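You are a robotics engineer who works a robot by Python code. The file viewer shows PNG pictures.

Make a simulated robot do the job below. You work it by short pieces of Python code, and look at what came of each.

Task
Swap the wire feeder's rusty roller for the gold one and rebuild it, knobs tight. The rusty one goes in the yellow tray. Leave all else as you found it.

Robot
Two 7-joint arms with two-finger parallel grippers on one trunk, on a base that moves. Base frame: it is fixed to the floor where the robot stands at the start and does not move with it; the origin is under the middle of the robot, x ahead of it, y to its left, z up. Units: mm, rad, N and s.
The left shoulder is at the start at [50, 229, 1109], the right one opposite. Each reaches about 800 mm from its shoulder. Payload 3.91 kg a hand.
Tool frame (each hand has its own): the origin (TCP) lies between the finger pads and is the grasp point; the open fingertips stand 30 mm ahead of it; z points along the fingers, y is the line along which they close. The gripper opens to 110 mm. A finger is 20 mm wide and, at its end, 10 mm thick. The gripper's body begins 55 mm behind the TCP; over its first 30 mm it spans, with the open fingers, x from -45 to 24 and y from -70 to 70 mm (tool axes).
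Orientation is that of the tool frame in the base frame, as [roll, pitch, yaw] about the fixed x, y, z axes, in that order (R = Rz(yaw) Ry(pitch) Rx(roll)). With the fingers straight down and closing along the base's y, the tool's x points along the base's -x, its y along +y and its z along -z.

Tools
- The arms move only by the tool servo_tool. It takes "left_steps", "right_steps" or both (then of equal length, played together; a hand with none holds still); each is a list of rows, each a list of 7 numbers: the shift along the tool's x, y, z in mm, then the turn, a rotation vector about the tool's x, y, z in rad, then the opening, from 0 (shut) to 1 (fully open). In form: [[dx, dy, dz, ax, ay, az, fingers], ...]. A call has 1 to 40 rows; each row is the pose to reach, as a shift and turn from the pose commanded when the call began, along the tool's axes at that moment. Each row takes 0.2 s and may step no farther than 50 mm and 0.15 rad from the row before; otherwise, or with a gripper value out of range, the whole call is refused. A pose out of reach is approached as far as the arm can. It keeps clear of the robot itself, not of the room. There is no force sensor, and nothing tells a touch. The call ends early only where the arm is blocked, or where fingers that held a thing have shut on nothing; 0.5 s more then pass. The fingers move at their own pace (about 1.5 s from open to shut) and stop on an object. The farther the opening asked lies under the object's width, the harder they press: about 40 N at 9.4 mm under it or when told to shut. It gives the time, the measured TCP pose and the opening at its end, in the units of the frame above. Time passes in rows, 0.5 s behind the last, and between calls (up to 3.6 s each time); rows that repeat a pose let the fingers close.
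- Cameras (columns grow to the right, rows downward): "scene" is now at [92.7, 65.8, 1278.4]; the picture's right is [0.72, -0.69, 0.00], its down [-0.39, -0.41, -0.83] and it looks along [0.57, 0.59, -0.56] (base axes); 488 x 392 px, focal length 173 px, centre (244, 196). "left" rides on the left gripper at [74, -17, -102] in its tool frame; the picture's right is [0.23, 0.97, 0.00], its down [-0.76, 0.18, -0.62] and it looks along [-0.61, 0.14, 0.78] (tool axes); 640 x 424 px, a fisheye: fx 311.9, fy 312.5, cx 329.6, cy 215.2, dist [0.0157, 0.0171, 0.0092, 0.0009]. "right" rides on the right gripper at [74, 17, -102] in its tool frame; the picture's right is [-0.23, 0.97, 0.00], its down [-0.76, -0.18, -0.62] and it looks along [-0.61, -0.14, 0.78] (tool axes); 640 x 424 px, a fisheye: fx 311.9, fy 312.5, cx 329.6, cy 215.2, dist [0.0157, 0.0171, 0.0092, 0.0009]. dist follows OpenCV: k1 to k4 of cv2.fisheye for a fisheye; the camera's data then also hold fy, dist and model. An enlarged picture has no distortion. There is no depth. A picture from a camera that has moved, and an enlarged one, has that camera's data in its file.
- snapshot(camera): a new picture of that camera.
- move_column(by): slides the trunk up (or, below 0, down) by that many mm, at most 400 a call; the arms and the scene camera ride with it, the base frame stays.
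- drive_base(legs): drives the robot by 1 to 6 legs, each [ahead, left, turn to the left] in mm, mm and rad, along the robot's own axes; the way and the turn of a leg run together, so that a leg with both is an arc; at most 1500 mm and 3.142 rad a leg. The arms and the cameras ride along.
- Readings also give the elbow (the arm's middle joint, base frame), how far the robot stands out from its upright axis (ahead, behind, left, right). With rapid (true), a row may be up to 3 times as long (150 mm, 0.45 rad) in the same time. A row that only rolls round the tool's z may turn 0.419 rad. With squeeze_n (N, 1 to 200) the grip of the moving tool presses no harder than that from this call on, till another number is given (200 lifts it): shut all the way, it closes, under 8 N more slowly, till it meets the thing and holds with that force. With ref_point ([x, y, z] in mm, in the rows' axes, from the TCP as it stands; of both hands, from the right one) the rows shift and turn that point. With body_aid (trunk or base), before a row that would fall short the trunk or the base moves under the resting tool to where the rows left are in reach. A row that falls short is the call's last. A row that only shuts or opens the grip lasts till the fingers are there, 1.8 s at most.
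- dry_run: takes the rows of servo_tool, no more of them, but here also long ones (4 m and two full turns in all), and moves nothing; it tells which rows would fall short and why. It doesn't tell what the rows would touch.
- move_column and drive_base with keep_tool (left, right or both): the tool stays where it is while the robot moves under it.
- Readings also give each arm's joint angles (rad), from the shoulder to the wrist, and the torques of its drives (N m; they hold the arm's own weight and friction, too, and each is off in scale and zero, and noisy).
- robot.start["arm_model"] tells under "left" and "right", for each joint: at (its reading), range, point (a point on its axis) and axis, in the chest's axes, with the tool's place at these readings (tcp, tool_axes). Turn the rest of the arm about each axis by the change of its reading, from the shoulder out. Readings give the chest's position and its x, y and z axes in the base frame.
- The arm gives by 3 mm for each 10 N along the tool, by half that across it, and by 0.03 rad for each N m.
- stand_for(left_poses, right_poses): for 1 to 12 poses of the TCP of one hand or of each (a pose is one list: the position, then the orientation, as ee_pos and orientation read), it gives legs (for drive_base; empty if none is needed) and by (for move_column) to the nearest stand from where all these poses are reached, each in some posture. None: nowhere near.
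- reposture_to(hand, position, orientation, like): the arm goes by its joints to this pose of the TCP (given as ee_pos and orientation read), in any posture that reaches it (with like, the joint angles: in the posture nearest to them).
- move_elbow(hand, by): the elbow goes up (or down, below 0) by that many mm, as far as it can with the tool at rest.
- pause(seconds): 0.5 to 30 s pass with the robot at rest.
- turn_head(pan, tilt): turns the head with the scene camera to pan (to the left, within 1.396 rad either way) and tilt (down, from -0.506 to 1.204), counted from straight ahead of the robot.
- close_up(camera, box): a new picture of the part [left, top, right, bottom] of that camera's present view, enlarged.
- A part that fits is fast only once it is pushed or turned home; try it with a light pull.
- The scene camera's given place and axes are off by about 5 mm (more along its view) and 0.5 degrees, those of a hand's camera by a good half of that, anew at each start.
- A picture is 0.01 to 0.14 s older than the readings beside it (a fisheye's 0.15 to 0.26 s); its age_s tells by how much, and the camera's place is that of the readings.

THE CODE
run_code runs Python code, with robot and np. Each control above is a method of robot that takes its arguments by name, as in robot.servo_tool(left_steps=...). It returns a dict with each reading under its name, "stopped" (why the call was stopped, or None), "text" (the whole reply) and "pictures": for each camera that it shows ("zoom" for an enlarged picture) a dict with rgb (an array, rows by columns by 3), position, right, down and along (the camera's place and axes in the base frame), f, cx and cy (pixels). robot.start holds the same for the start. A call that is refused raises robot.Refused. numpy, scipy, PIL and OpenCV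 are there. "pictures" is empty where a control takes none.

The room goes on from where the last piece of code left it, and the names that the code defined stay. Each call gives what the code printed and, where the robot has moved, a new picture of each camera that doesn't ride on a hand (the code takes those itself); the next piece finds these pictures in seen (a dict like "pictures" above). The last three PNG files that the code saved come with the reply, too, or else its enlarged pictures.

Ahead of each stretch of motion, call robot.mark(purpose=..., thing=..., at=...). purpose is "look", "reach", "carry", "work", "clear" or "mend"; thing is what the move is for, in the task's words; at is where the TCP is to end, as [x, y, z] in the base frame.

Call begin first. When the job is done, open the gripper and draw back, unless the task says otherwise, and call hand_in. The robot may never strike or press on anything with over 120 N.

Request:
begin()

```text
The code runs in /workdir/runs/start0.
time_s: 0.0
left_ee_pos: [350.7, 479.1, 1135.9]
left_orientation: [3.141, 0.001, 3.141]
left_grip_width: 110.2
left_joint angles: [0.047, 1.993, 0.26, 1.634, 2.026, -1.827, 0.169]
left_joint torques: [6.77, 11.51, 6.65, -1.2, -0.08, 0.06, 0.0]
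left_elbow: [65.5, 509.3, 1241.4]
right_ee_pos: [409.5, 74.1, 1134.9]
right_orientation: [-3.141, 0.001, 3.141]
right_grip_width: 109.8
right_joint angles: [1.939, -0.031, -1.326, 1.251, -1.278, 1.894, -1.765]
right_joint torques: [12.61, 1.01, 5.27, -0.91, -0.11, 0.4, 0.03]
right_elbow: [336.1, -199.4, 1227.1]
trunk travel left (down, up): [-329.0, 174.0]
robot x, y, heading: [2.2, 0.2, 0.004]
stands out: [455.0, 295.0, 573.0, 295.0]
chest position: [-0.9, 0.6, 1109.3]
chest axes: [[1.0, 0.0, 0.0], [0.0, 1.0, 0.0], [0.0, 0.0, 1.0]]
head pan, tilt: [0.803, 0.599]
at 0 s; pictures: scene
```

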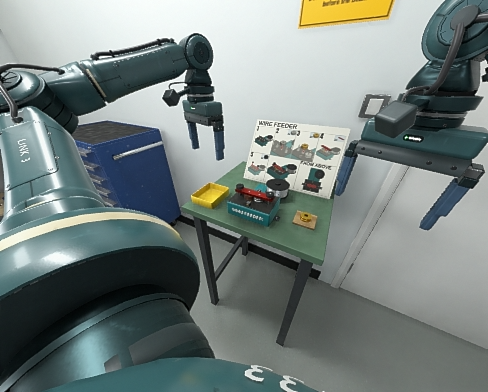

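```python
print(robot.start.keys())
print(robot.start['arm_model'])
a=robot.close_up(camera="scene", box=[240,112,355,204])
b=robot.close_up(camera="scene", box=[185,160,335,260])
c=robot.close_up(camera="scene", box=[220,170,300,234])
print(a['text'])
```

```text
dict_keys(['stopped', 'text', 'time_s', 'left_ee_pos', 'left_orientation', 'left_grip_width', 'left_joint angles', 'left_joint torques', 'left_elbow', 'right_ee_pos', 'right_orientation', 'right_grip_width', 'right_joint angles', 'right_joint torques', 'right_elbow', 'trunk travel left (down, up)', 'robot x, y, heading', 'stands out', 'chest position', 'chest axes', 'head pan, tilt', 'pictures', 'arm_model'])
{'left': {'at': [0.0466, 1.99247, 0.26075, 1.63415, 2.02668, -1.82719, 0.16947], 'range': [[-1.15192, 2.96706], [-0.40143, 2.56563], [-2.56563, 2.56563], [0.03491, 2.51327], [-2.86234, 2.86234], [-2.00713, 2.00713], [-3.00197, 3.00197]], 'point': [[50.0, 164.6, 0.0], [50.0, 229.0, 0.0], [48.2, 313.9, 38.0], [63.2, 509.7, 132.3], [155.5, 512.2, 165.2], [350.0, 478.9, 216.9], [350.0, 478.9, 161.9]], 'axis': [[0.0, -1.0, 0.0], [0.9989, 0.0, 0.0466], [0.0191, -0.9124, -0.4088], [0.2986, 0.3954, -0.8686], [-0.9535, 0.1631, -0.2536], [-0.1686, -0.9857, 0.0001], [0.0, 0.0, 1.0]], 'slides': [False, False, False, False, False, False, False], 'tcp': [350.0, 478.9, 26.9], 'tool_axes': [[-1.0, 0.0, 0.0], [0.0, 1.0, 0.0], [0.0, 0.0, -1.0]]}, 'right': {'at': [1.93924, -0.03159, -1.32575, 1.2521, -1.27723, 1.89351, -1.76418], 'range': [[-1.15192, 2.96706], [-0.40143, 2.56563], [-2.56563, 2.56563], [0.03491, 2.51327], [-2.86234, 2.86234], [-2.00713, 2.00713], [-3.00197, 3.00197]], 'point': [[50.0, -164.6, 0.0], [50.0, -229.0, 0.0], [136.7, -226.1, 33.5], [336.7, -199.8, 115.9], [372.7, -116.0, 151.8], [409.8, 73.9, 216.5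], [409.8, 73.9, 161.5]], 'axis': [[0.0, -1.0, 0.0], [0.3601, 0.0, -0.9329], [0.9324, 0.0315, 0.3599], [-0.3422, -0.2425, 0.9078], [0.1821, 0.9307, 0.3172], [-0.9814, 0.192, 0.0001], [-0.0001, 0.0001, -1.0]], 'slides': [False, False, False, False, False, False, False], 'tcp': [409.8, 73.9, 26.5], 'tool_axes': [[-1.0, -0.0002, 0.0001], [-0.0002, 1.0, 0.0001], [-0.0001, 0.0001, -1.0]]}}
4.24 times; it has an f, cx and cy of its own
at 0 s; pictures: 002_zoom.png, 003_zoom.png, 004_zoom.png
```

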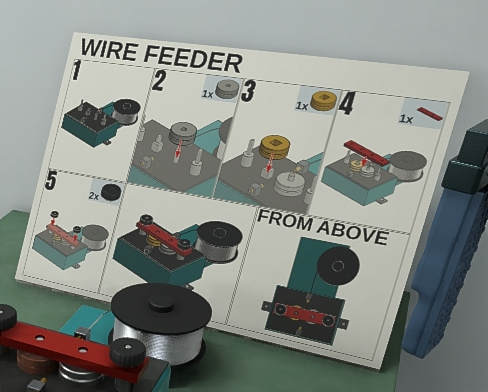

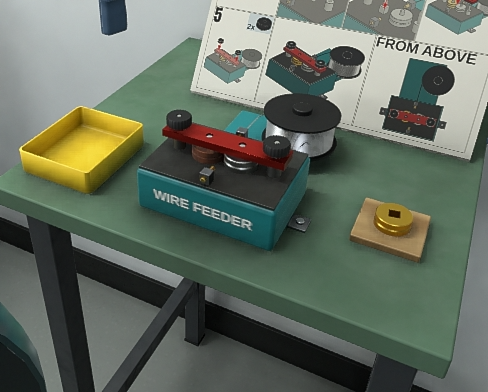

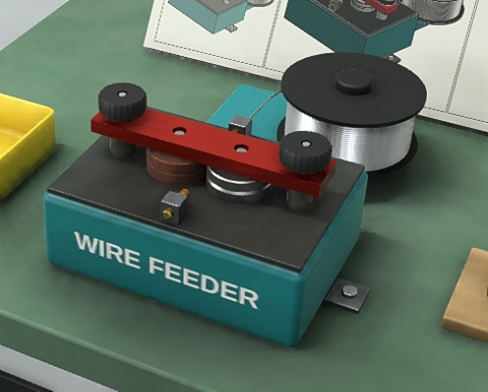

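```python
from PIL import Image
import cv2
def sv(p,name,s=1):
    im=Image.fromarray(p['rgb'] if isinstance(p,dict) else p)
    if s!=1: im=im.resize((int(im.width*s),int(im.height*s)),Image.LANCZOS)
    im.save(name)
def zoom(cam,box):
    return robot.close_up(camera=cam,box=box)['pictures']['zoom']
ims=[zoom('scene',b) for b in ([250,125,300,165],[285,128,345,176],[243,150,303,198],[290,155,345,199])]
big=np.vstack([np.hstack([cv2.resize(ims[0]['rgb'],(732,588),interpolation=cv2.INTER_CUBIC),cv2.resize(ims[1]['rgb'],(732,588),interpolation=cv2.INTER_CUBIC)]),np.hstack([cv2.resize(ims[2]['rgb'],(732,588),interpolation=cv2.INTER_CUBIC),cv2.resize(ims[3]['rgb'],(732,588),interpolation=cv2.INTER_CUBIC)])])
sv(big,'board.png')
L=robot.snapshot(camera='left');R=robot.snapshot(camera='right')
sv(L['pictures']['left'],'l.png',1.5);sv(R['pictures']['right'],'r.png',1.5)
print({k:v for k,v in L['pictures']['left'].items() if k!='rgb'})
print({k:v for k,v in robot.start['pictures']['scene'].items() if k!='rgb'})
print({k:v for k,v in ims[0].items() if k!='rgb'})
```

```text
{'position': array([ 277.6,  461.7, 1237.9]), 'right': array([-0.226 ,  0.9741, -0.    ]), 'down': array([0.7611, 0.1767, 0.6241]), 'along': array([ 0.608 ,  0.141 , -0.7814]), 'f': 311.9, 'cx': 329.6, 'cy': 215.2, 'fy': 312.5, 'dist': array([0.0157, 0.0171, 0.0092, 0.0009]), 'model': 'fisheye', 'age_s': 0.2}
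{'position': array([  92.7,   65.8, 1278.4]), 'right': array([ 0.7197, -0.6943,  0.    ]), 'down': array([-0.3912, -0.4054, -0.8262]), 'along': array([ 0.5737,  0.5946, -0.5634]), 'f': 173.1, 'cx': 244.0, 'cy': 196.0, 'age_s': 0.093}
{'position': array([  92.7,   65.8, 1278.4]), 'right': array([ 0.7197, -0.6943,  0.    ]), 'down': array([-0.3912, -0.4054, -0.8262]), 'along': array([ 0.5737,  0.5946, -0.5634]), 'f': 1689.3, 'cx': -58.6, 'cy': 693.8, 'age_s': 0.093}
at 0 s; pictures: board.png, l.png, r.png
```

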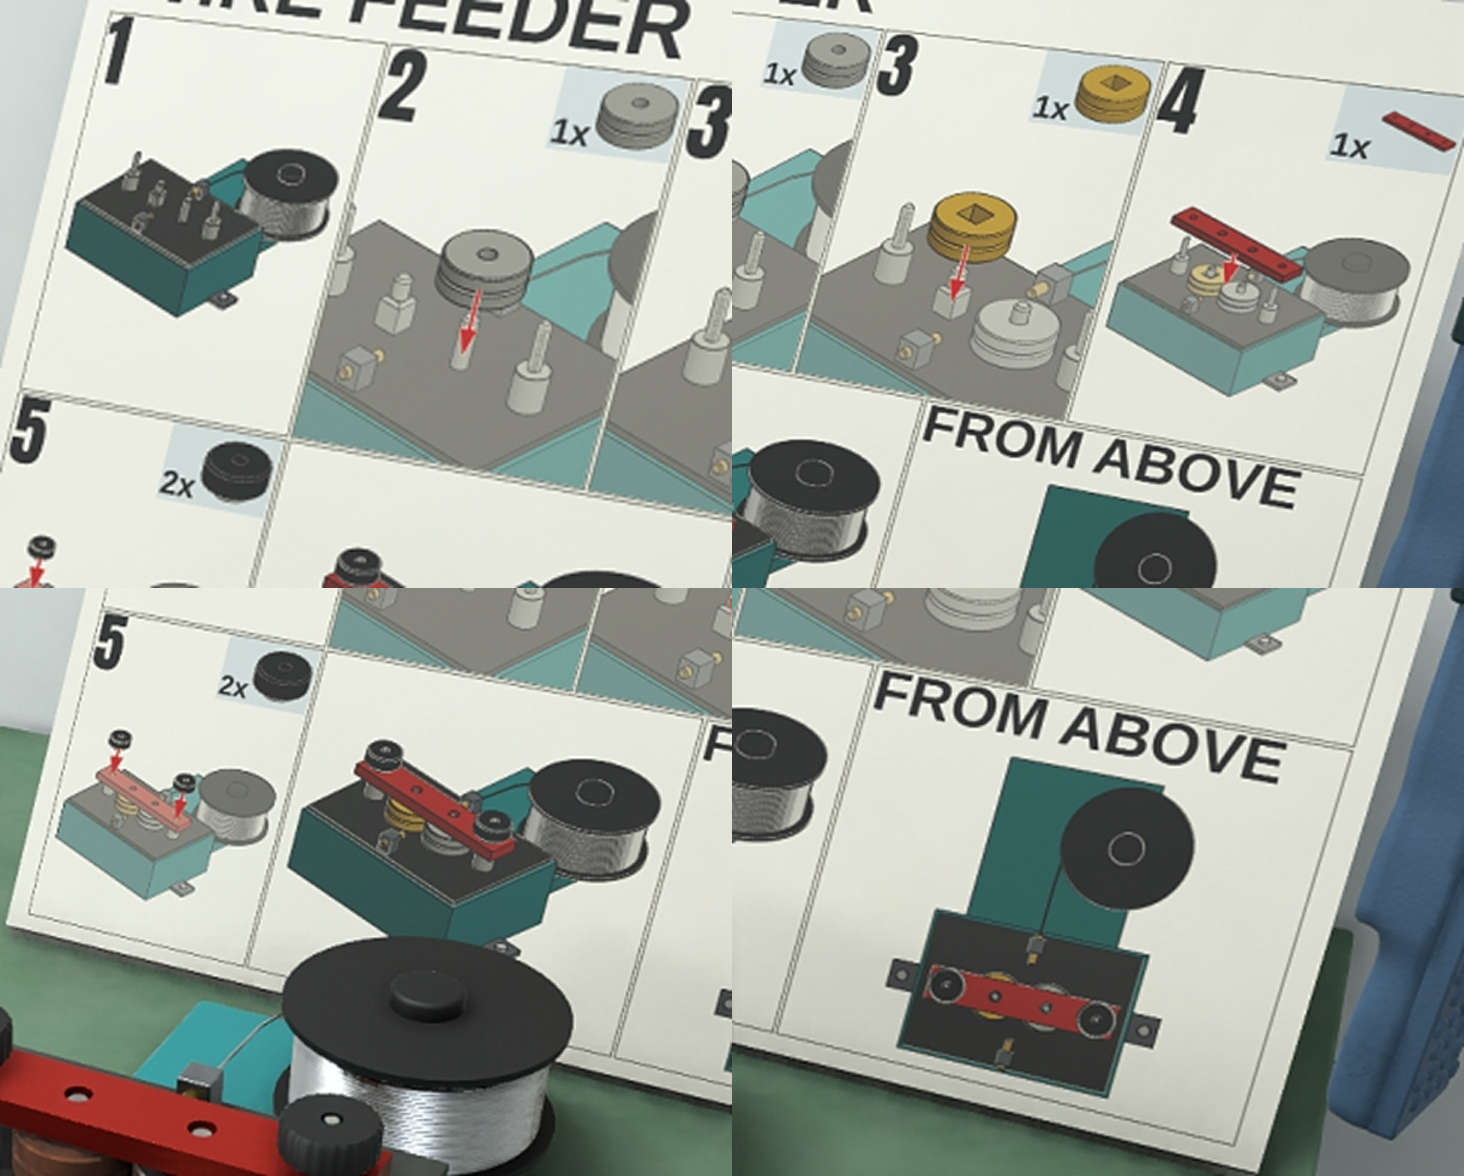

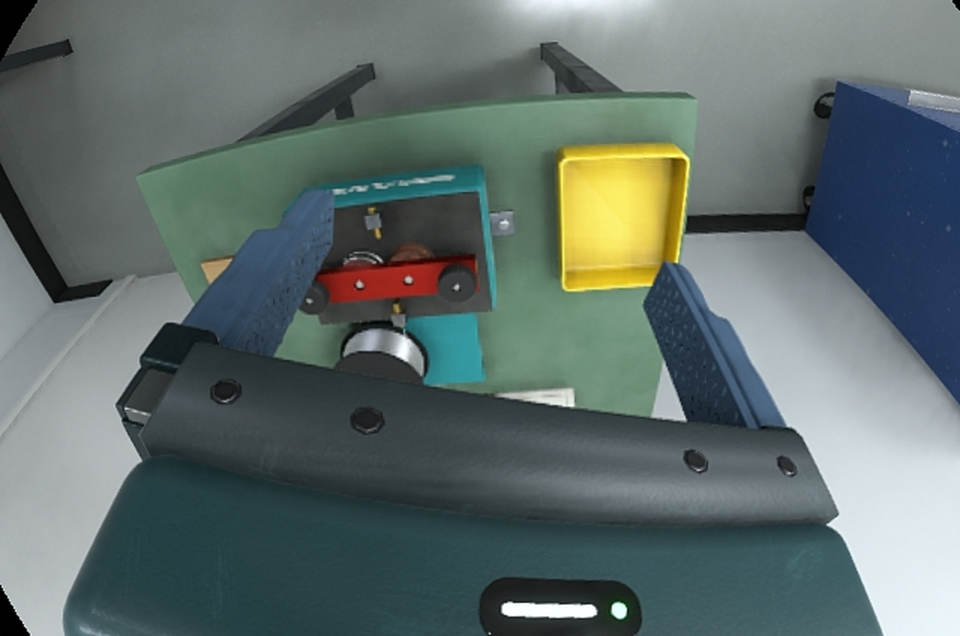

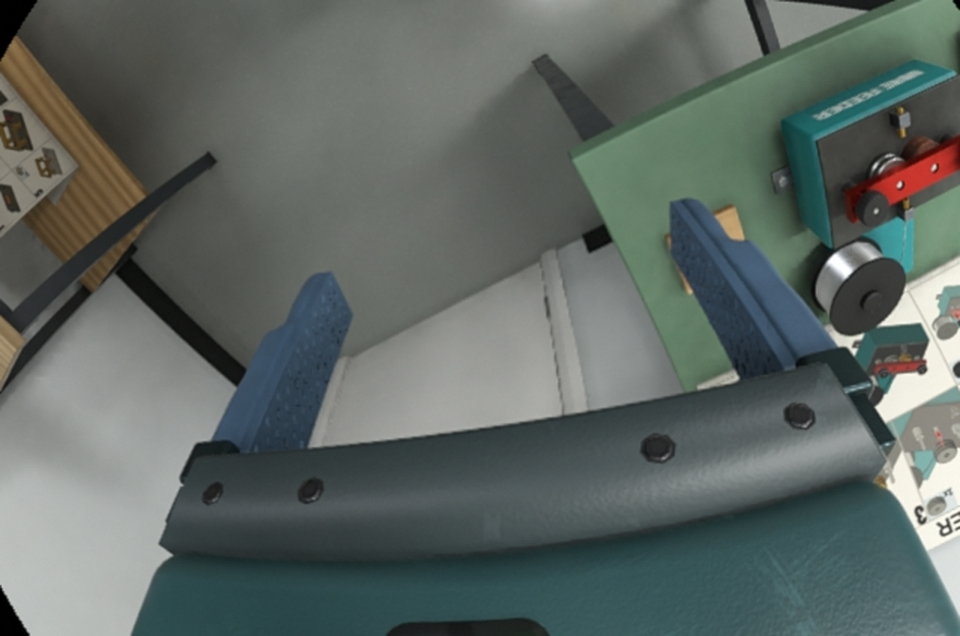

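```python
from scipy.spatial.transform import Rotation as Rot
def ray(p,u,v):
    if p.get('model')=='fisheye':
        K=np.array([[p['f'],0,p['cx']],[0,p['fy'],p['cy']],[0,0,1]])
        x,y=cv2.fisheye.undistortPoints(np.array([[[u,v]]],float),K,np.array(p['dist']))[0,0]
    else:
        x=(u-p['cx'])/p['f'];y=(v-p['cy'])/p.get('fy',p['f'])
    d=x*np.array(p['right'])+y*np.array(p['down'])+np.array(p['along'])
    return np.array(p['position'],float),d/np.linalg.norm(d)
def proj(p,P):
    d=np.array(P,float)-p['position']
    c=np.array([d@p['right'],d@p['down'],d@p['along']])
    if p.get('model')=='fisheye':
        K=np.array([[p['f'],0,p['cx']],[0,p['fy'],p['cy']],[0,0,1]])
        return cv2.fisheye.distortPoints(np.array([[c[:2]/c[2]]]),K,np.array(p['dist']))[0,0]
    return np.array([p['cx']+p['f']*c[0]/c[2],p['cy']+p.get('fy',p['f'])*c[1]/c[2]])
def onz(p,u,v,z):
    o,d=ray(p,u,v);return o+d*(z-o[2])/d[2]
def tri(obs):
    A=np.zeros((3,3));b=np.zeros(3);rs=[]
    for p,u,v in obs:
        o,d=ray(p,u,v);M=np.eye(3)-np.outer(d,d);A+=M;b+=M@o;rs.append((o,M))
    X=np.linalg.solve(A,b)
    return X,[round(float(np.linalg.norm(M@(X-o))),2) for o,M in rs]
np.set_printoptions(precision=3,suppress=True)
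zs=zoom('scene',[222,172,296,232]);zl=zoom('left',[185,100,355,260]);zr=zoom('right',[500,30,640,225])
sv(zs,'a.png',2);sv(zl,'b.png',2);sv(zr,'c.png',2)
for z in (zs,zl,zr): print(z['rgb'].shape,{k:v for k,v in z.items() if k!='rgb'})
```

```text
(392, 488, 3) {'position': array([  92.7,   65.8, 1278.4]), 'right': array([ 0.72 , -0.694,  0.   ]), 'down': array([-0.391, -0.405, -0.826]), 'along': array([ 0.574,  0.595, -0.563]), 'f': 1130.8, 'cx': 146.0, 'cy': 156.8, 'age_s': 0.093}
(640, 640, 3) {'position': array([ 277.6,  461.7, 1237.9]), 'right': array([-0.226,  0.974, -0.   ]), 'down': array([0.761, 0.177, 0.624]), 'along': array([ 0.608,  0.141, -0.781]), 'f': 1054.9, 'cx': 549.8, 'cy': 456.8, 'age_s': 0.2}
(640, 640, 3) {'position': array([ 336.6,   90.6, 1237. ]), 'right': array([0.226, 0.974, 0.001]), 'down': array([ 0.762, -0.177,  0.623]), 'along': array([ 0.607, -0.141, -0.782]), 'f': 608.3, 'cx': -367.3, 'cy': 606.0, 'age_s': 0.215}
at 0 s; pictures: a.png, b.png, c.png
```

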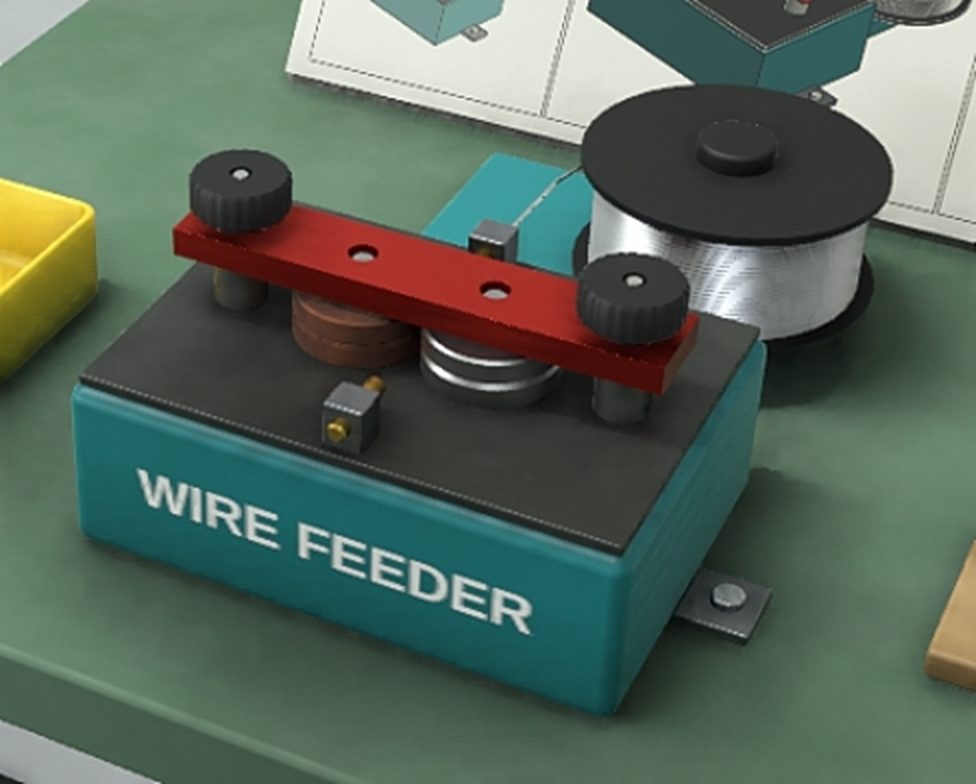

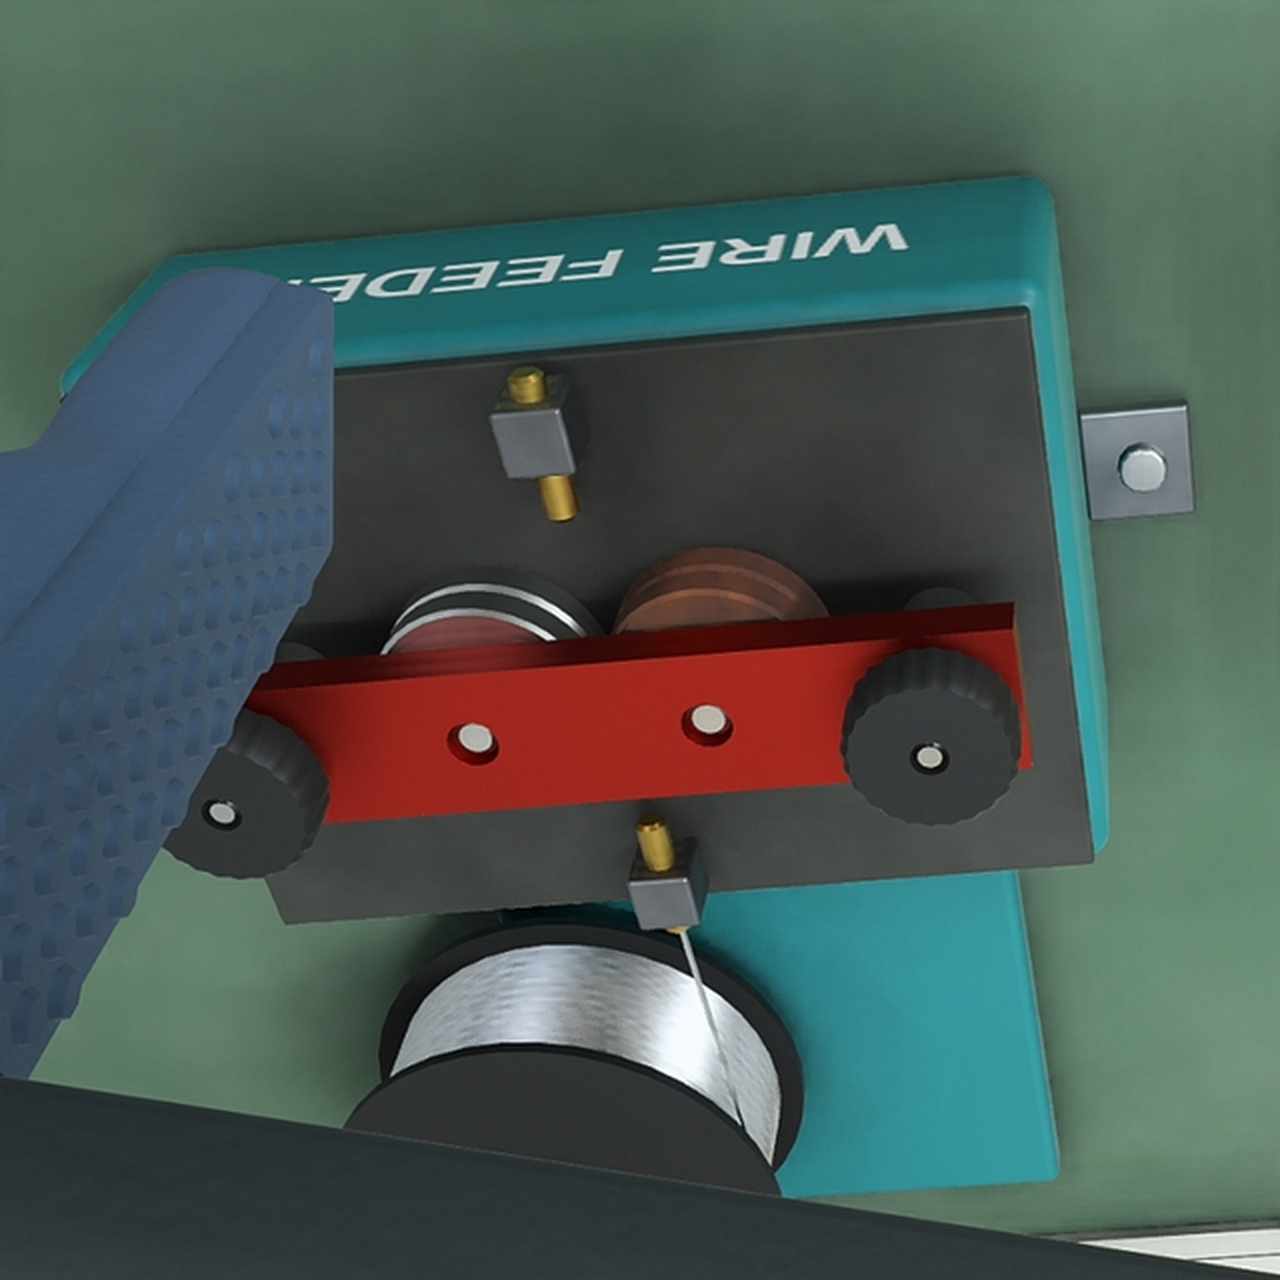

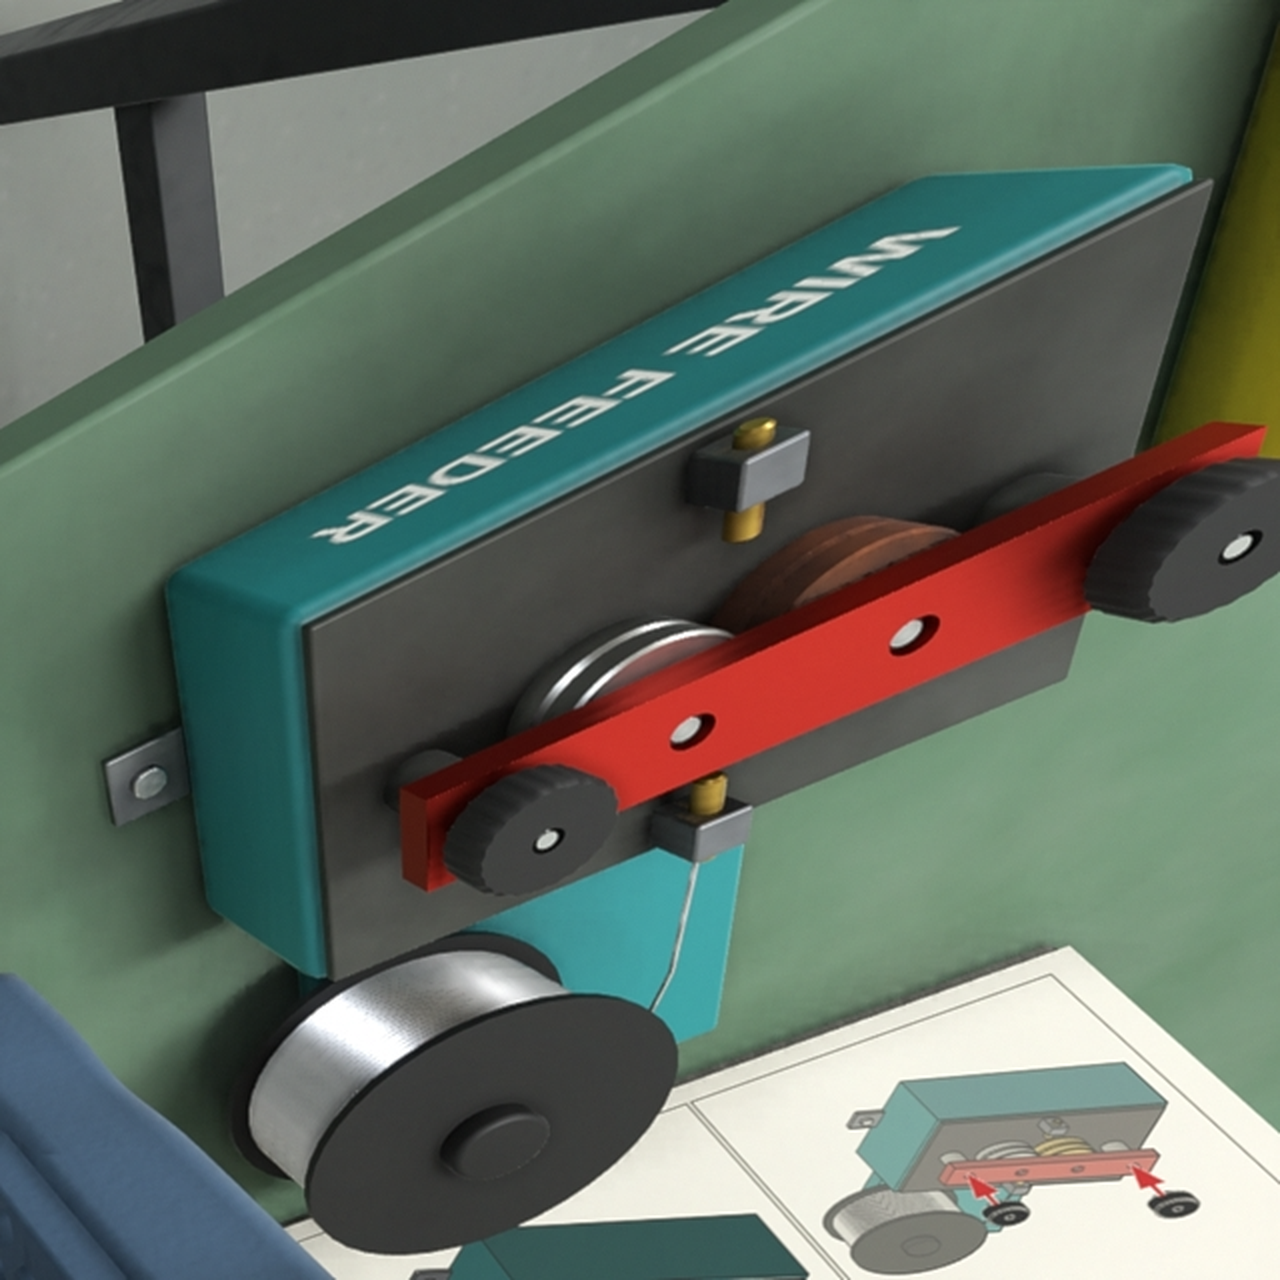

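```python
F={
'knobL':[(241,174),(930,756),(1239,547)],
'knobR':[(634,281),(221,813),(547,839)],
'holeL':[(363,253),(707,724),(914,635)],
'holeR':[(495,290),(473,743),(692,731)],
'plateFL':[(81,377),(1028,310),(1213,181)],
'plateFR':[(622,553),None,(311,627)],
'plateBR':[(757,325),(287,924),(331,978)],
'plateBL':[None,(1094,863),(1066,679)],
'boltR':[(729,595),None,(150,782)],
'barFL':[(174,229),(1015,629),(1266,428)],
'barFR':[(664,366),None,(428,799)],
'guideF':[(350,397),(536,443),(776,466)],
'guideB':[(494,232),(668,903),(723,833)],
'board':[(286,72),None,(1069,946)],
'spool':[(737,139),None,(503,1146)],
}
P={}
for k,v in F.items():
    obs=[(p,(q[0])/2,(q[1])/2) for p,q in zip((zs,zl,zr),v) if q]
    P[k],e=tri(obs);print(k,P[k],e, tri(obs[-2:]) if len(obs)==3 else '')
d=P['knobL']-P['knobR'];print(np.linalg.norm(d),np.degrees(np.arctan2(d[1],d[0])))
d=P['holeL']-P['holeR'];print(np.linalg.norm(d),np.degrees(np.arctan2(d[1],d[0])))
zg=zoom('scene',[285,200,327,234]);sv(zg,'a.png',2)
zt=zoom('scene',[170,150,340,286]);sv(zt,'b.png',2)
zl2=zoom('left',[80,40,480,300]);sv(zl2,'c.png',2)
```

```text
knobL [475.937 480.585 947.724] [5.22, 1.85, 4.57] (array([476.096, 479.041, 952.255]), [1.74, 1.74])
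knobR [513.832 366.054 947.855] [5.44, 2.17, 4.13] (array([514.25 , 365.255, 951.781]), [1.4, 1.4])
holeL [488.427 442.891 932.378] [5.21, 1.98, 4.35] (array([488.693, 441.642, 936.738]), [1.59, 1.59])
holeR [501.361 403.816 932.425] [5.28, 2.08, 4.21] (array([501.723, 402.811, 936.549]), [1.5, 1.5])
plateFL [415.126 483.313 904.3  ] [4.88, 1.82, 4.76] (array([415.518, 481.596, 909.844]), [1.8, 1.8])
plateFR [475.668 338.64  889.117] [2.85, 2.85] 
plateBR [574.99  363.746 904.458] [5.21, 2.22, 3.6] (array([575.626, 362.622, 907.687]), [1.16, 1.16])
plateBL [523.377 517.444 909.356] [1.8, 1.8] 
boltR [538.869 342.971 831.982] [2.07, 2.07] 
barFL [458.425 490.864 931.853] [5.06, 1.82, 4.58] (array([458.562, 489.169, 936.735]), [1.72, 1.72])
barFR [516.1   359.539 919.091] [2.52, 2.52] 
guideF [448.476 408.486 919.253] [4.58, 2.16, 3.4] (array([448.984, 407.547, 923.328]), [0.9, 0.9])
guideB [541.171 439.16  918.195] [5.24, 1.89, 4.33] (array([541.133, 438.02 , 922.498]), [1.59, 1.59])
board [674.386 674.039 832.477] [4.73, 4.73] 
spool [664.05  442.771 898.35 ] [3.45, 3.45] 
120.63822242195045 108.30789107902915
41.15928431500708 108.31508720189517
at 0 s; pictures: a.png, b.png, c.png
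```

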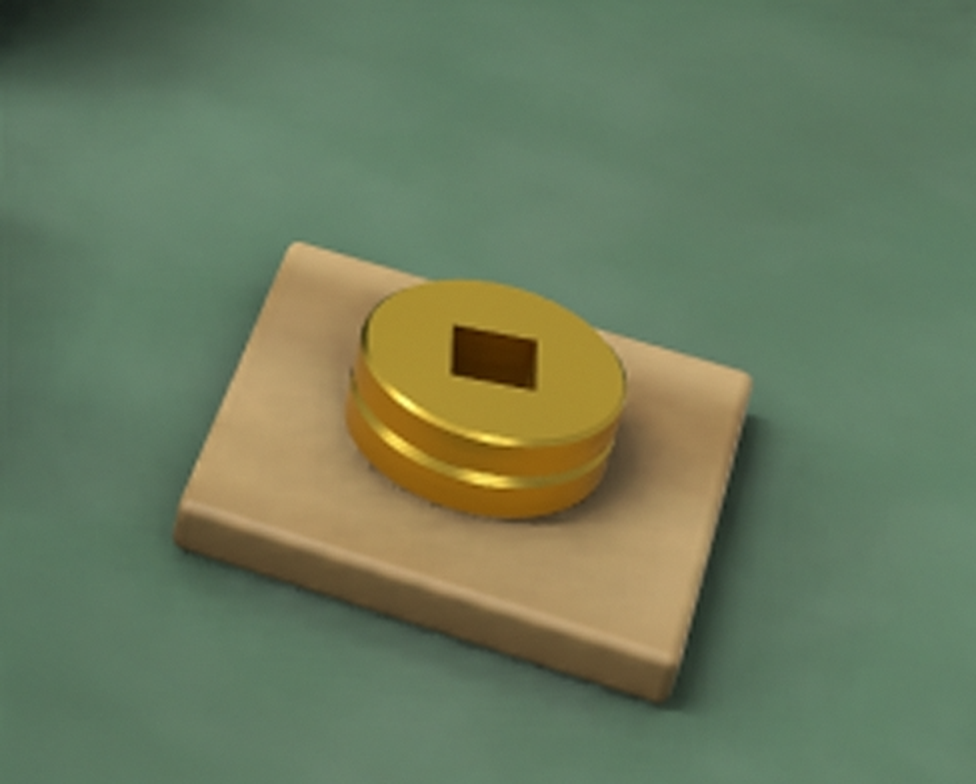

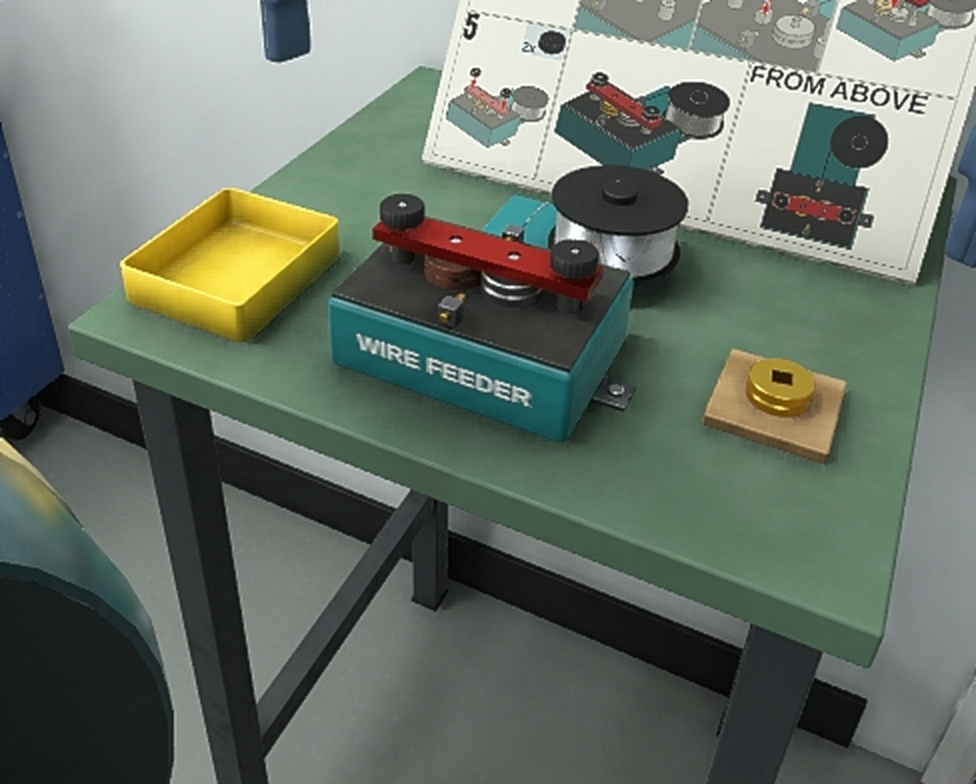

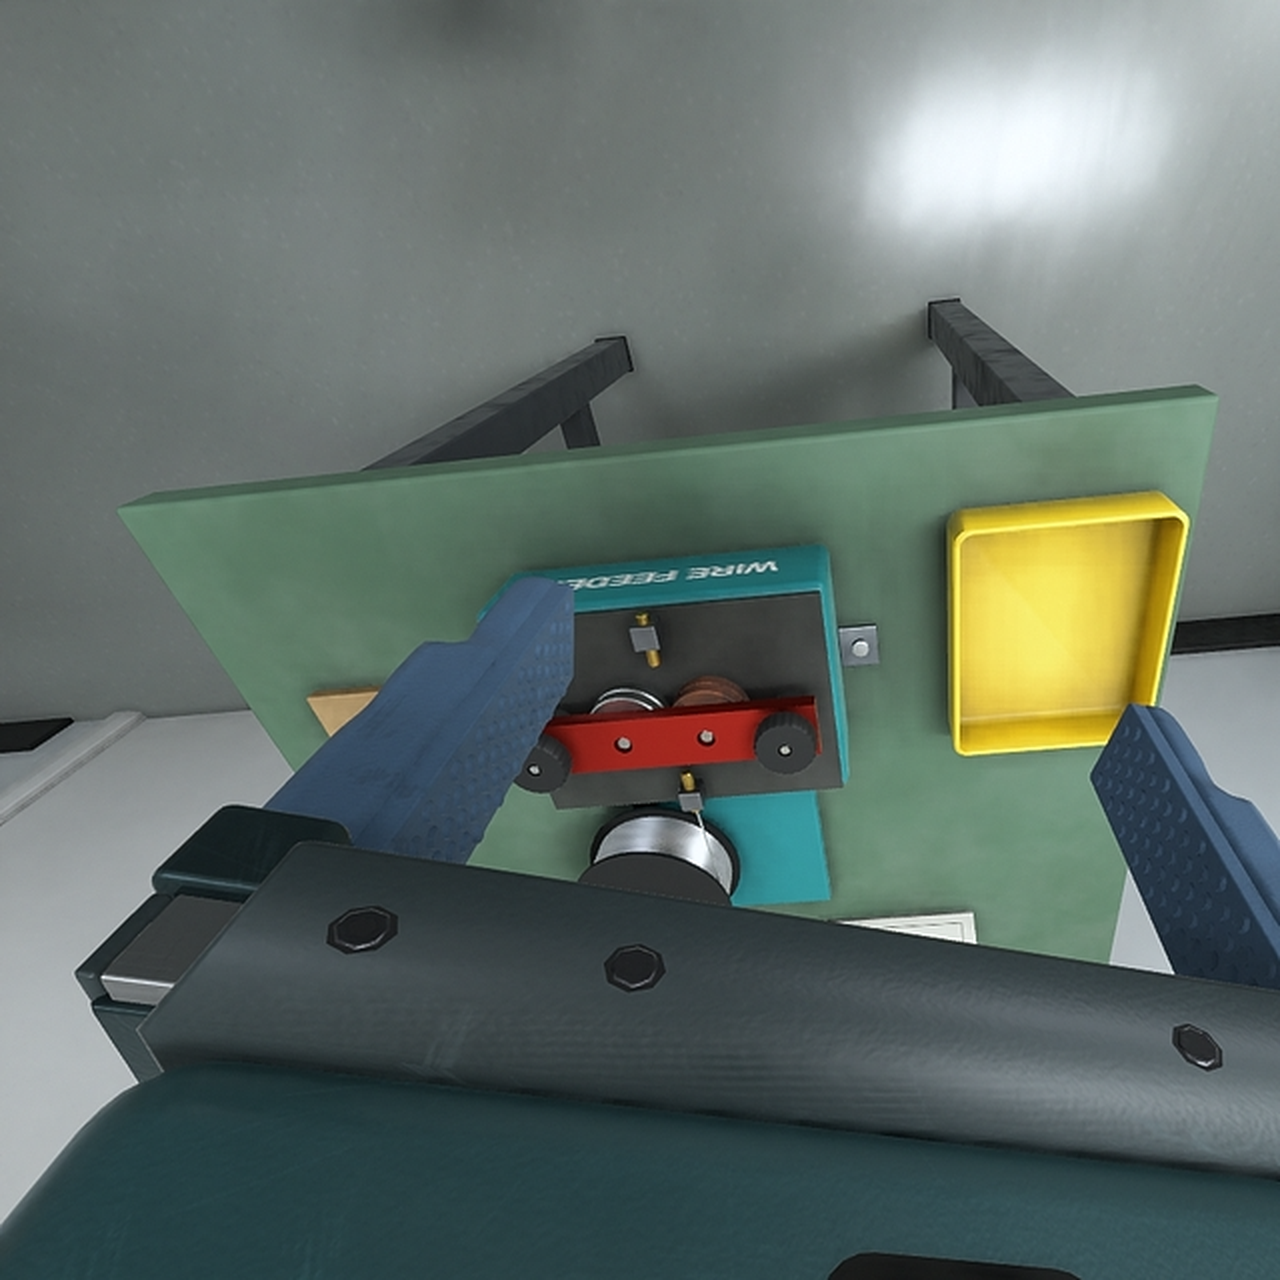

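```python
def pose_of(r,h='left'):
    return np.array(r[h+'_ee_pos'],float),Rot.from_euler('xyz',r[h+'_orientation']).as_matrix()
p0,R0=pose_of(robot.start)
print(robot.start['left_ee_pos'],robot.start['left_orientation'])
print(L.keys()); print(L['text'])
print(R0.T@(zl['position']-p0),R0.T@zl['right'],R0.T@zl['down'],R0.T@zl['along'])
def draw(p,pts,name,s=2,col=(255,0,255)):
    im=cv2.resize(p['rgb'],None,fx=s,fy=s,interpolation=cv2.INTER_CUBIC)
    for X in pts:
        u=proj(p,X)*s
        cv2.drawMarker(im,(int(round(u[0])),int(round(u[1]))),col,cv2.MARKER_CROSS,12,1)
    if name: sv(im,name)
    return im
tips=[p0+R0@np.array([x,y,30]) for x in(-10,10) for y in(-55,55,-65,65)]
f1=zoom('left',[165,115,235,185]);f2=zoom('left',[415,160,485,230])
sv(np.hstack([draw(f1,tips,None,1),draw(f2,tips,None,1)]),'a.png')
th=np.radians(18.4);ex=np.array([np.cos(th),np.sin(th),0]);ey=np.array([-np.sin(th),np.cos(th),0]);C=np.array([495.2,422.2,0])
def loc(X): return np.array([(X-C)@ex,(X-C)@ey,X[2]])
for n,a,b in [('tabFL',(68,327),(1217,395)),('tabFR',(884,634),(118,511)),('blockFR',(830,449),(307,697))]:
    X,e=tri([(zt,a[0]/2,a[1]/2),(zl2,b[0]/2,b[1]/2)]);print(n,X,loc(X),e)
Rp=R['pictures']['right']
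X,e=tri([(Rp,571/1.5,153/1.5),(zl2,118/2,511/2)]);print('tabFR',X,loc(X),e)
X,e=tri([(zr,1069/2,946/2),(zl2,973/2,912/2)]);print('board',X,loc(X),e)
X,e=tri([(zr,717/2,1028/2),(zl,1058/2,1177/2)]);print('tealBL',X,loc(X),e)
for n,a in [('tabFL',(1217,395)),('tabFR',(118,511))]: print(n,loc(onz(zl2,a[0]/2,a[1]/2,850)))
for a in [(955,535),(1190,513),(957,755)]: print('tray',loc(onz(zl2,a[0]/2,a[1]/2,880)))
for a in [(120,265),(243,305),(340,217),(228,188)]: print('tray s',loc(onz(zt,a[0]/2,a[1]/2,870)))
for a in [(730,349),(846,381),(830,449),(703,416)]: print('block s',loc(onz(zt,a[0]/2,a[1]/2,848)))
for a in [(68,327),(884,634),(420,66),(422,160),(916,283)]: print('tab s',loc(onz(zt,a[0]/2,a[1]/2,840)))
```

```text
[350.7, 479.1, 1135.9] [3.141, 0.001, 3.141]
dict_keys(['stopped', 'text', 'taken', 'pictures'])
taken
[  72.988  -17.383 -102.083] [0.227 0.974 0.   ] [-0.762  0.178 -0.623] [-0.607  0.141  0.782]
tabFL [303.07  650.887 838.339] [-110.122  277.641  838.339] [2.23, 2.23]
tabFR [477.485 127.107 843.002] [-109.955 -274.415  843.002] [2.87, 2.87]
blockFR [565.304 205.727 855.121] [  -1.809 -227.535  855.121] [1.77, 1.77]
tabFR [475.893 127.6   845.821] [-111.31  -273.444  845.821] [2.89, 2.89]
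board [656.717 647.55  854.271] [224.392 162.846 854.271] [2.53, 2.53]
tealBL [661.052 539.556 860.057] [194.416  59.006 860.057] [2.45, 2.45]
tabFL [-111.077  271.029  850.   ]
tabFR [-109.316 -270.736  850.   ]
tray [-68.394 147.035 880.   ]
tray [-68.428 256.342 880.   ]
tray [ 59.326 148.026 880.   ]
tray s [-66.27  264.091 870.   ]
tray s [-64.595 155.261 870.   ]
tray s [ 65.392 157.046 870.   ]
tray s [ 61.585 262.816 870.   ]
block s [  71.922 -150.518  848.   ]
block s [  73.914 -225.96   848.   ]
block s [   4.009 -226.958  848.   ]
block s [  -2.816 -151.382  848.   ]
tab s [-112.905  277.656  840.   ]
tab s [-110.65 -273.18  840.  ]
tab s [421.147 274.026 840.   ]
tab s [228.05  169.894 840.   ]
tab s [ 228.222 -256.169  840.   ]
at 0 s; pictures: a.png
```

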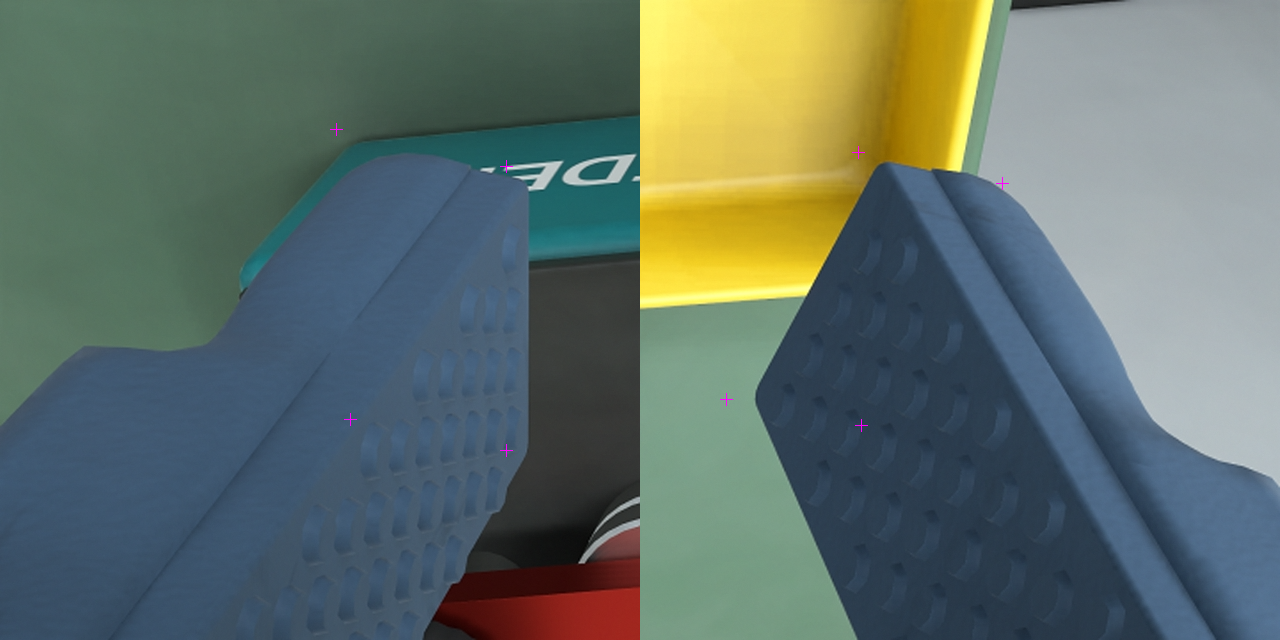

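```python
D=np.diag([-1.,1,-1])
def Rz(a): return Rot.from_rotvec([0,0,a]).as_matrix()
S={'p':np.array([350.2,479.0,1136.0]),'yaw':0.0,'g':110.0,'tilt':np.zeros(3)}
def Rof(yaw,tilt): return Rot.from_rotvec(tilt).as_matrix()@Rz(yaw)@D
def mkrows(seq):
    Rc=Rof(S['yaw'],S['tilt']);rows=[]
    for p,yaw,g,tilt in seq:
        d=Rc.T@(np.array(p)-S['p'])
        if np.allclose(tilt,S['tilt']): rv=np.array([0,0,-(yaw-S['yaw'])])
        else: rv=Rot.from_matrix(Rc.T@Rof(yaw,tilt)).as_rotvec()
        rows.append([float(x) for x in (*d,*rv,min(1,max(0,g/110)))])
    return rows
LOG=[]
def play(seq,quiet=False,**kw):
    r=robot.servo_tool(left_steps=mkrows(seq),**kw)
    p,yaw,g,tilt=seq[-1];S.update(p=np.array(p,float),yaw=yaw,g=g,tilt=np.array(tilt,float));S['r']=r
    LOG.append((dict(S),r))
    if not quiet or r['stopped']: rep(r)
    if r['stopped']: raise RuntimeError(r['text'])
    return r
def rep(r):
    p,Rm=pose_of(r)
    print('t',r['time_s'],'stop',r['stopped'],'pos',p,'err',p-S['p'],'rot err',Rot.from_matrix(Rm@Rof(S['yaw'],S['tilt']).T).as_rotvec(),'grip',r['left_grip_width'],'\n   q',r['left_joint angles'],'tau',r['left_joint torques'])
def path(wps,v=38,w=0.14,nmin=2,ease=True):
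    """wps: list of (p,yaw,g[,tilt]); None keeps the value"""
    K=[np.r_[S['p'],S['yaw'],S['g'],S['tilt']]]
    for wp in wps:
        k=K[-1].copy()
        if wp[0] is not None:k[:3]=wp[0]
        if wp[1] is not None:k[3]=wp[1]
        if wp[2] is not None:k[4]=wp[2]
        if len(wp)>3:k[5:]=wp[3]
        K.append(k)
    K=np.array(K);dK=np.diff(K,axis=0)
    c=np.maximum(np.maximum(np.linalg.norm(dK[:,:3],axis=1)/v,np.abs(dK[:,3])/w),1e-3);s=np.r_[0,np.cumsum(c)]
    n=nmin
    while True:
        wt=np.ones(n)
        if ease and n>2: wt[0]=.5;wt[-1]=.4
        if ease and n>4: wt[-2]=.8
        if wt.sum()>=s[-1]:break
        n+=1
    ss=np.cumsum(wt)/wt.sum()*s[-1]
    Q=np.array([np.interp(ss,s,K[:,j]) for j in range(8)]).T
    return [(q[:3],q[3],q[4],q[5:]) for q in Q]
def go(*wps,quiet=False,sq=None,**kw):
    return play(path(wps,**kw),quiet=quiet,**({'squeeze_n':sq} if sq else {}))
def dry(*wps,**kw):
    r=robot.dry_run(left_steps=mkrows(path(wps,**kw)));print(r['text']);return r
r=dry(([476,479,1010],-2.6,48),([476,479,970],-2.6,48),(None,2.6,None),w=0.3)
print(r.keys())
```

```text
every row is in reach
dict_keys(['stopped', 'text', 'every row is in reach', 'pictures'])
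at 0 s; pictures: scene
```

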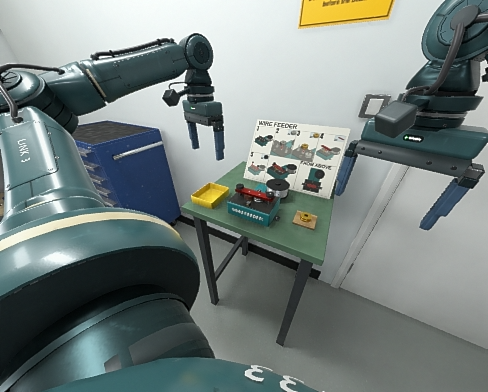

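```python
for a,b in [(-2.9,2.6),(-2.6,2.9)]:
    dry(([476,479,1010],a,48),([476,479,970],a,48),(None,b,None),w=0.3)
    dry(([514,365,1010],a,48),([514,365,970],a,48),(None,b,None),w=0.3)
robot.mark(purpose='reach',thing='left knob',at=[476,479,970])
go(([425,479,1062],-1.45,75))
def look(X,half,cam='left'):
    s=robot.snapshot(camera=cam)['pictures'][cam];u=proj(s,X)
    H,W=s['rgb'].shape[:2]
    b=[max(0,u[0]-half),max(0,u[1]-half),min(W,u[0]+half),min(H,u[1]+half)]
    return zoom(cam,[int(round(x)) for x in b])
s1=robot.snapshot(camera='left')['pictures']['left'];sv(s1,'a.png',1.5)
z1=look([495,422,937],110);sv(z1,'b.png',2)
```

```text
every row is in reach
every row is in reach
every row is in reach
every row is in reach
t 2.9 stop None pos [ 424.1  479.5 1062.6] err [-0.9  0.5  0.6] rot err [-0.003  0.002 -0.003] grip 76.2 
   q [-0.426, 2.023, 0.483, 1.504, 1.981, -1.614, -1.311] tau [9.13, 10.81, 7.34, -1.44, -0.06, 0.18, 0.08]
at 3 s; pictures: scene, a.png, b.png
```

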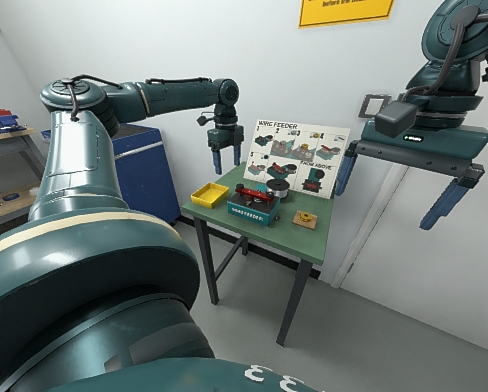

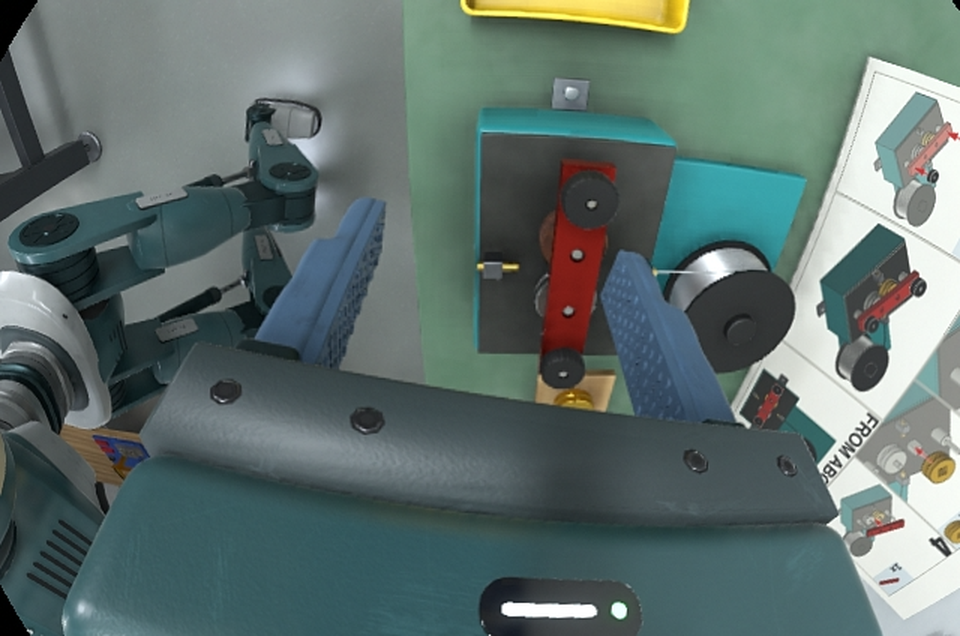

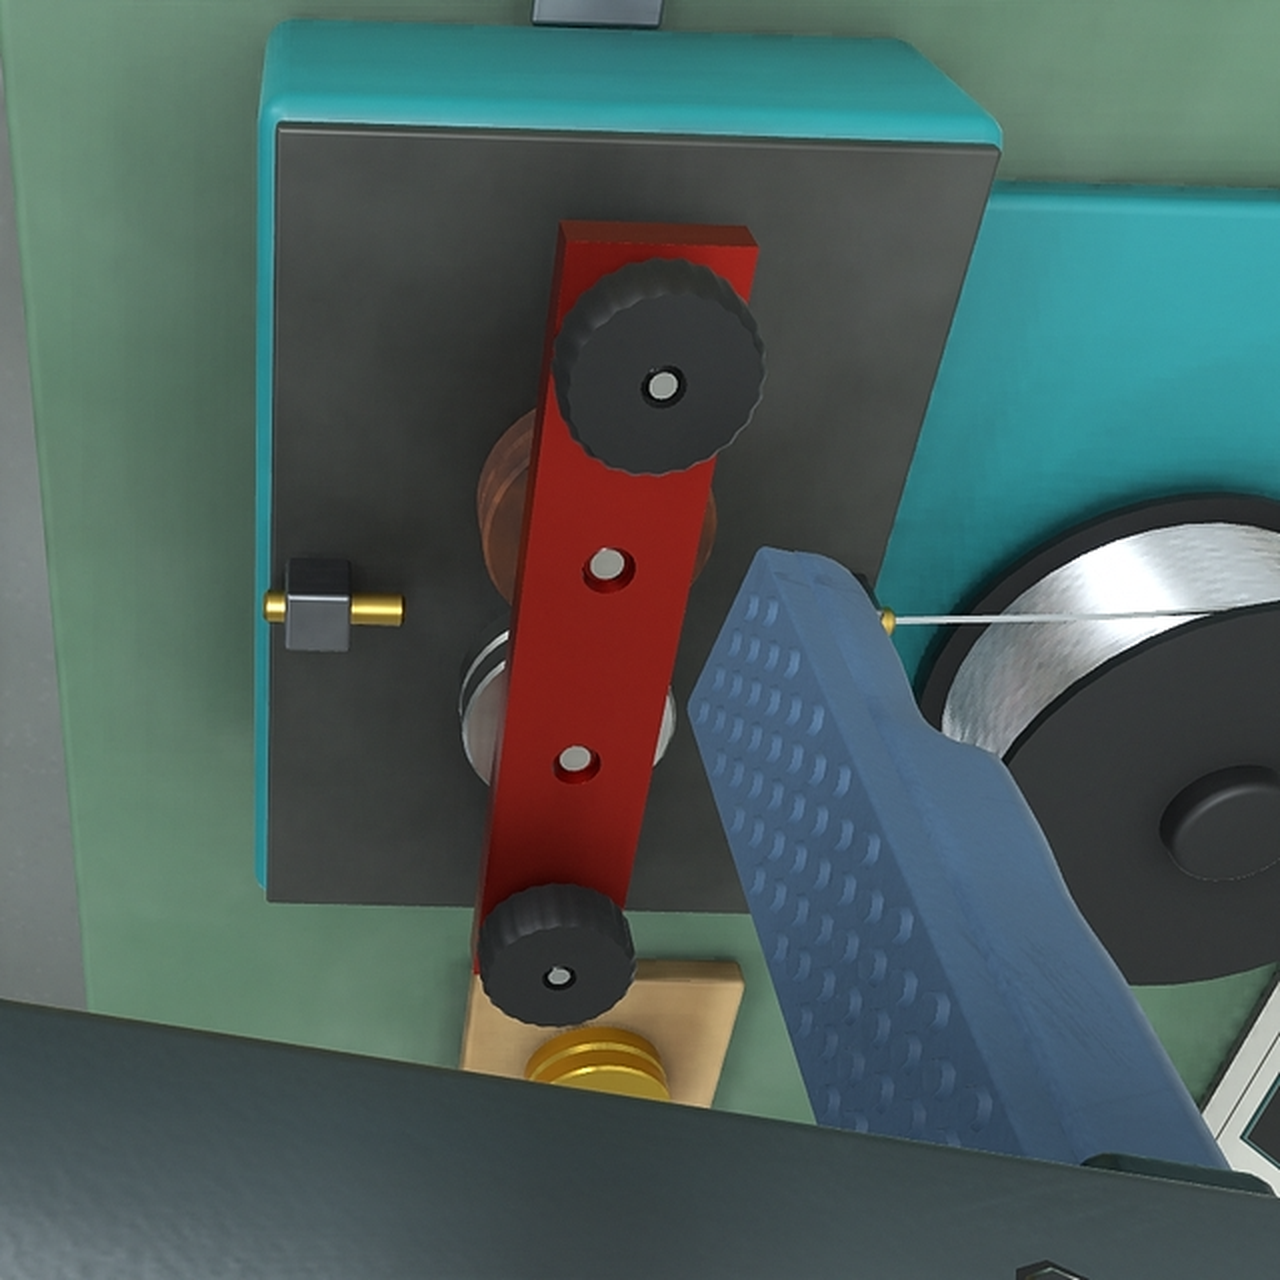

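```python
go(([476,479,1003],-2.7,48))
s2=robot.snapshot(camera='left')['pictures']['left'];sv(s2,'a.png',1.5)
z2=look([492,432,937],150);sv(z2,'b.png',2)
z2k=look([476,479,950],50);sv(z2k,'c.png',1)
```

```text
t 5.6 stop None pos [ 476.1  478.9 1003.1] err [ 0.1 -0.1  0.1] rot err [-0.002 -0.005 -0.006] grip 47.4 
   q [-0.763, 2.091, 0.635, 1.358, 1.974, -1.461, -2.599] tau [11.96, 7.76, 6.91, -0.93, -0.16, 0.22, 0.06]
at 6 s; pictures: scene, a.png, b.png, c.png
```

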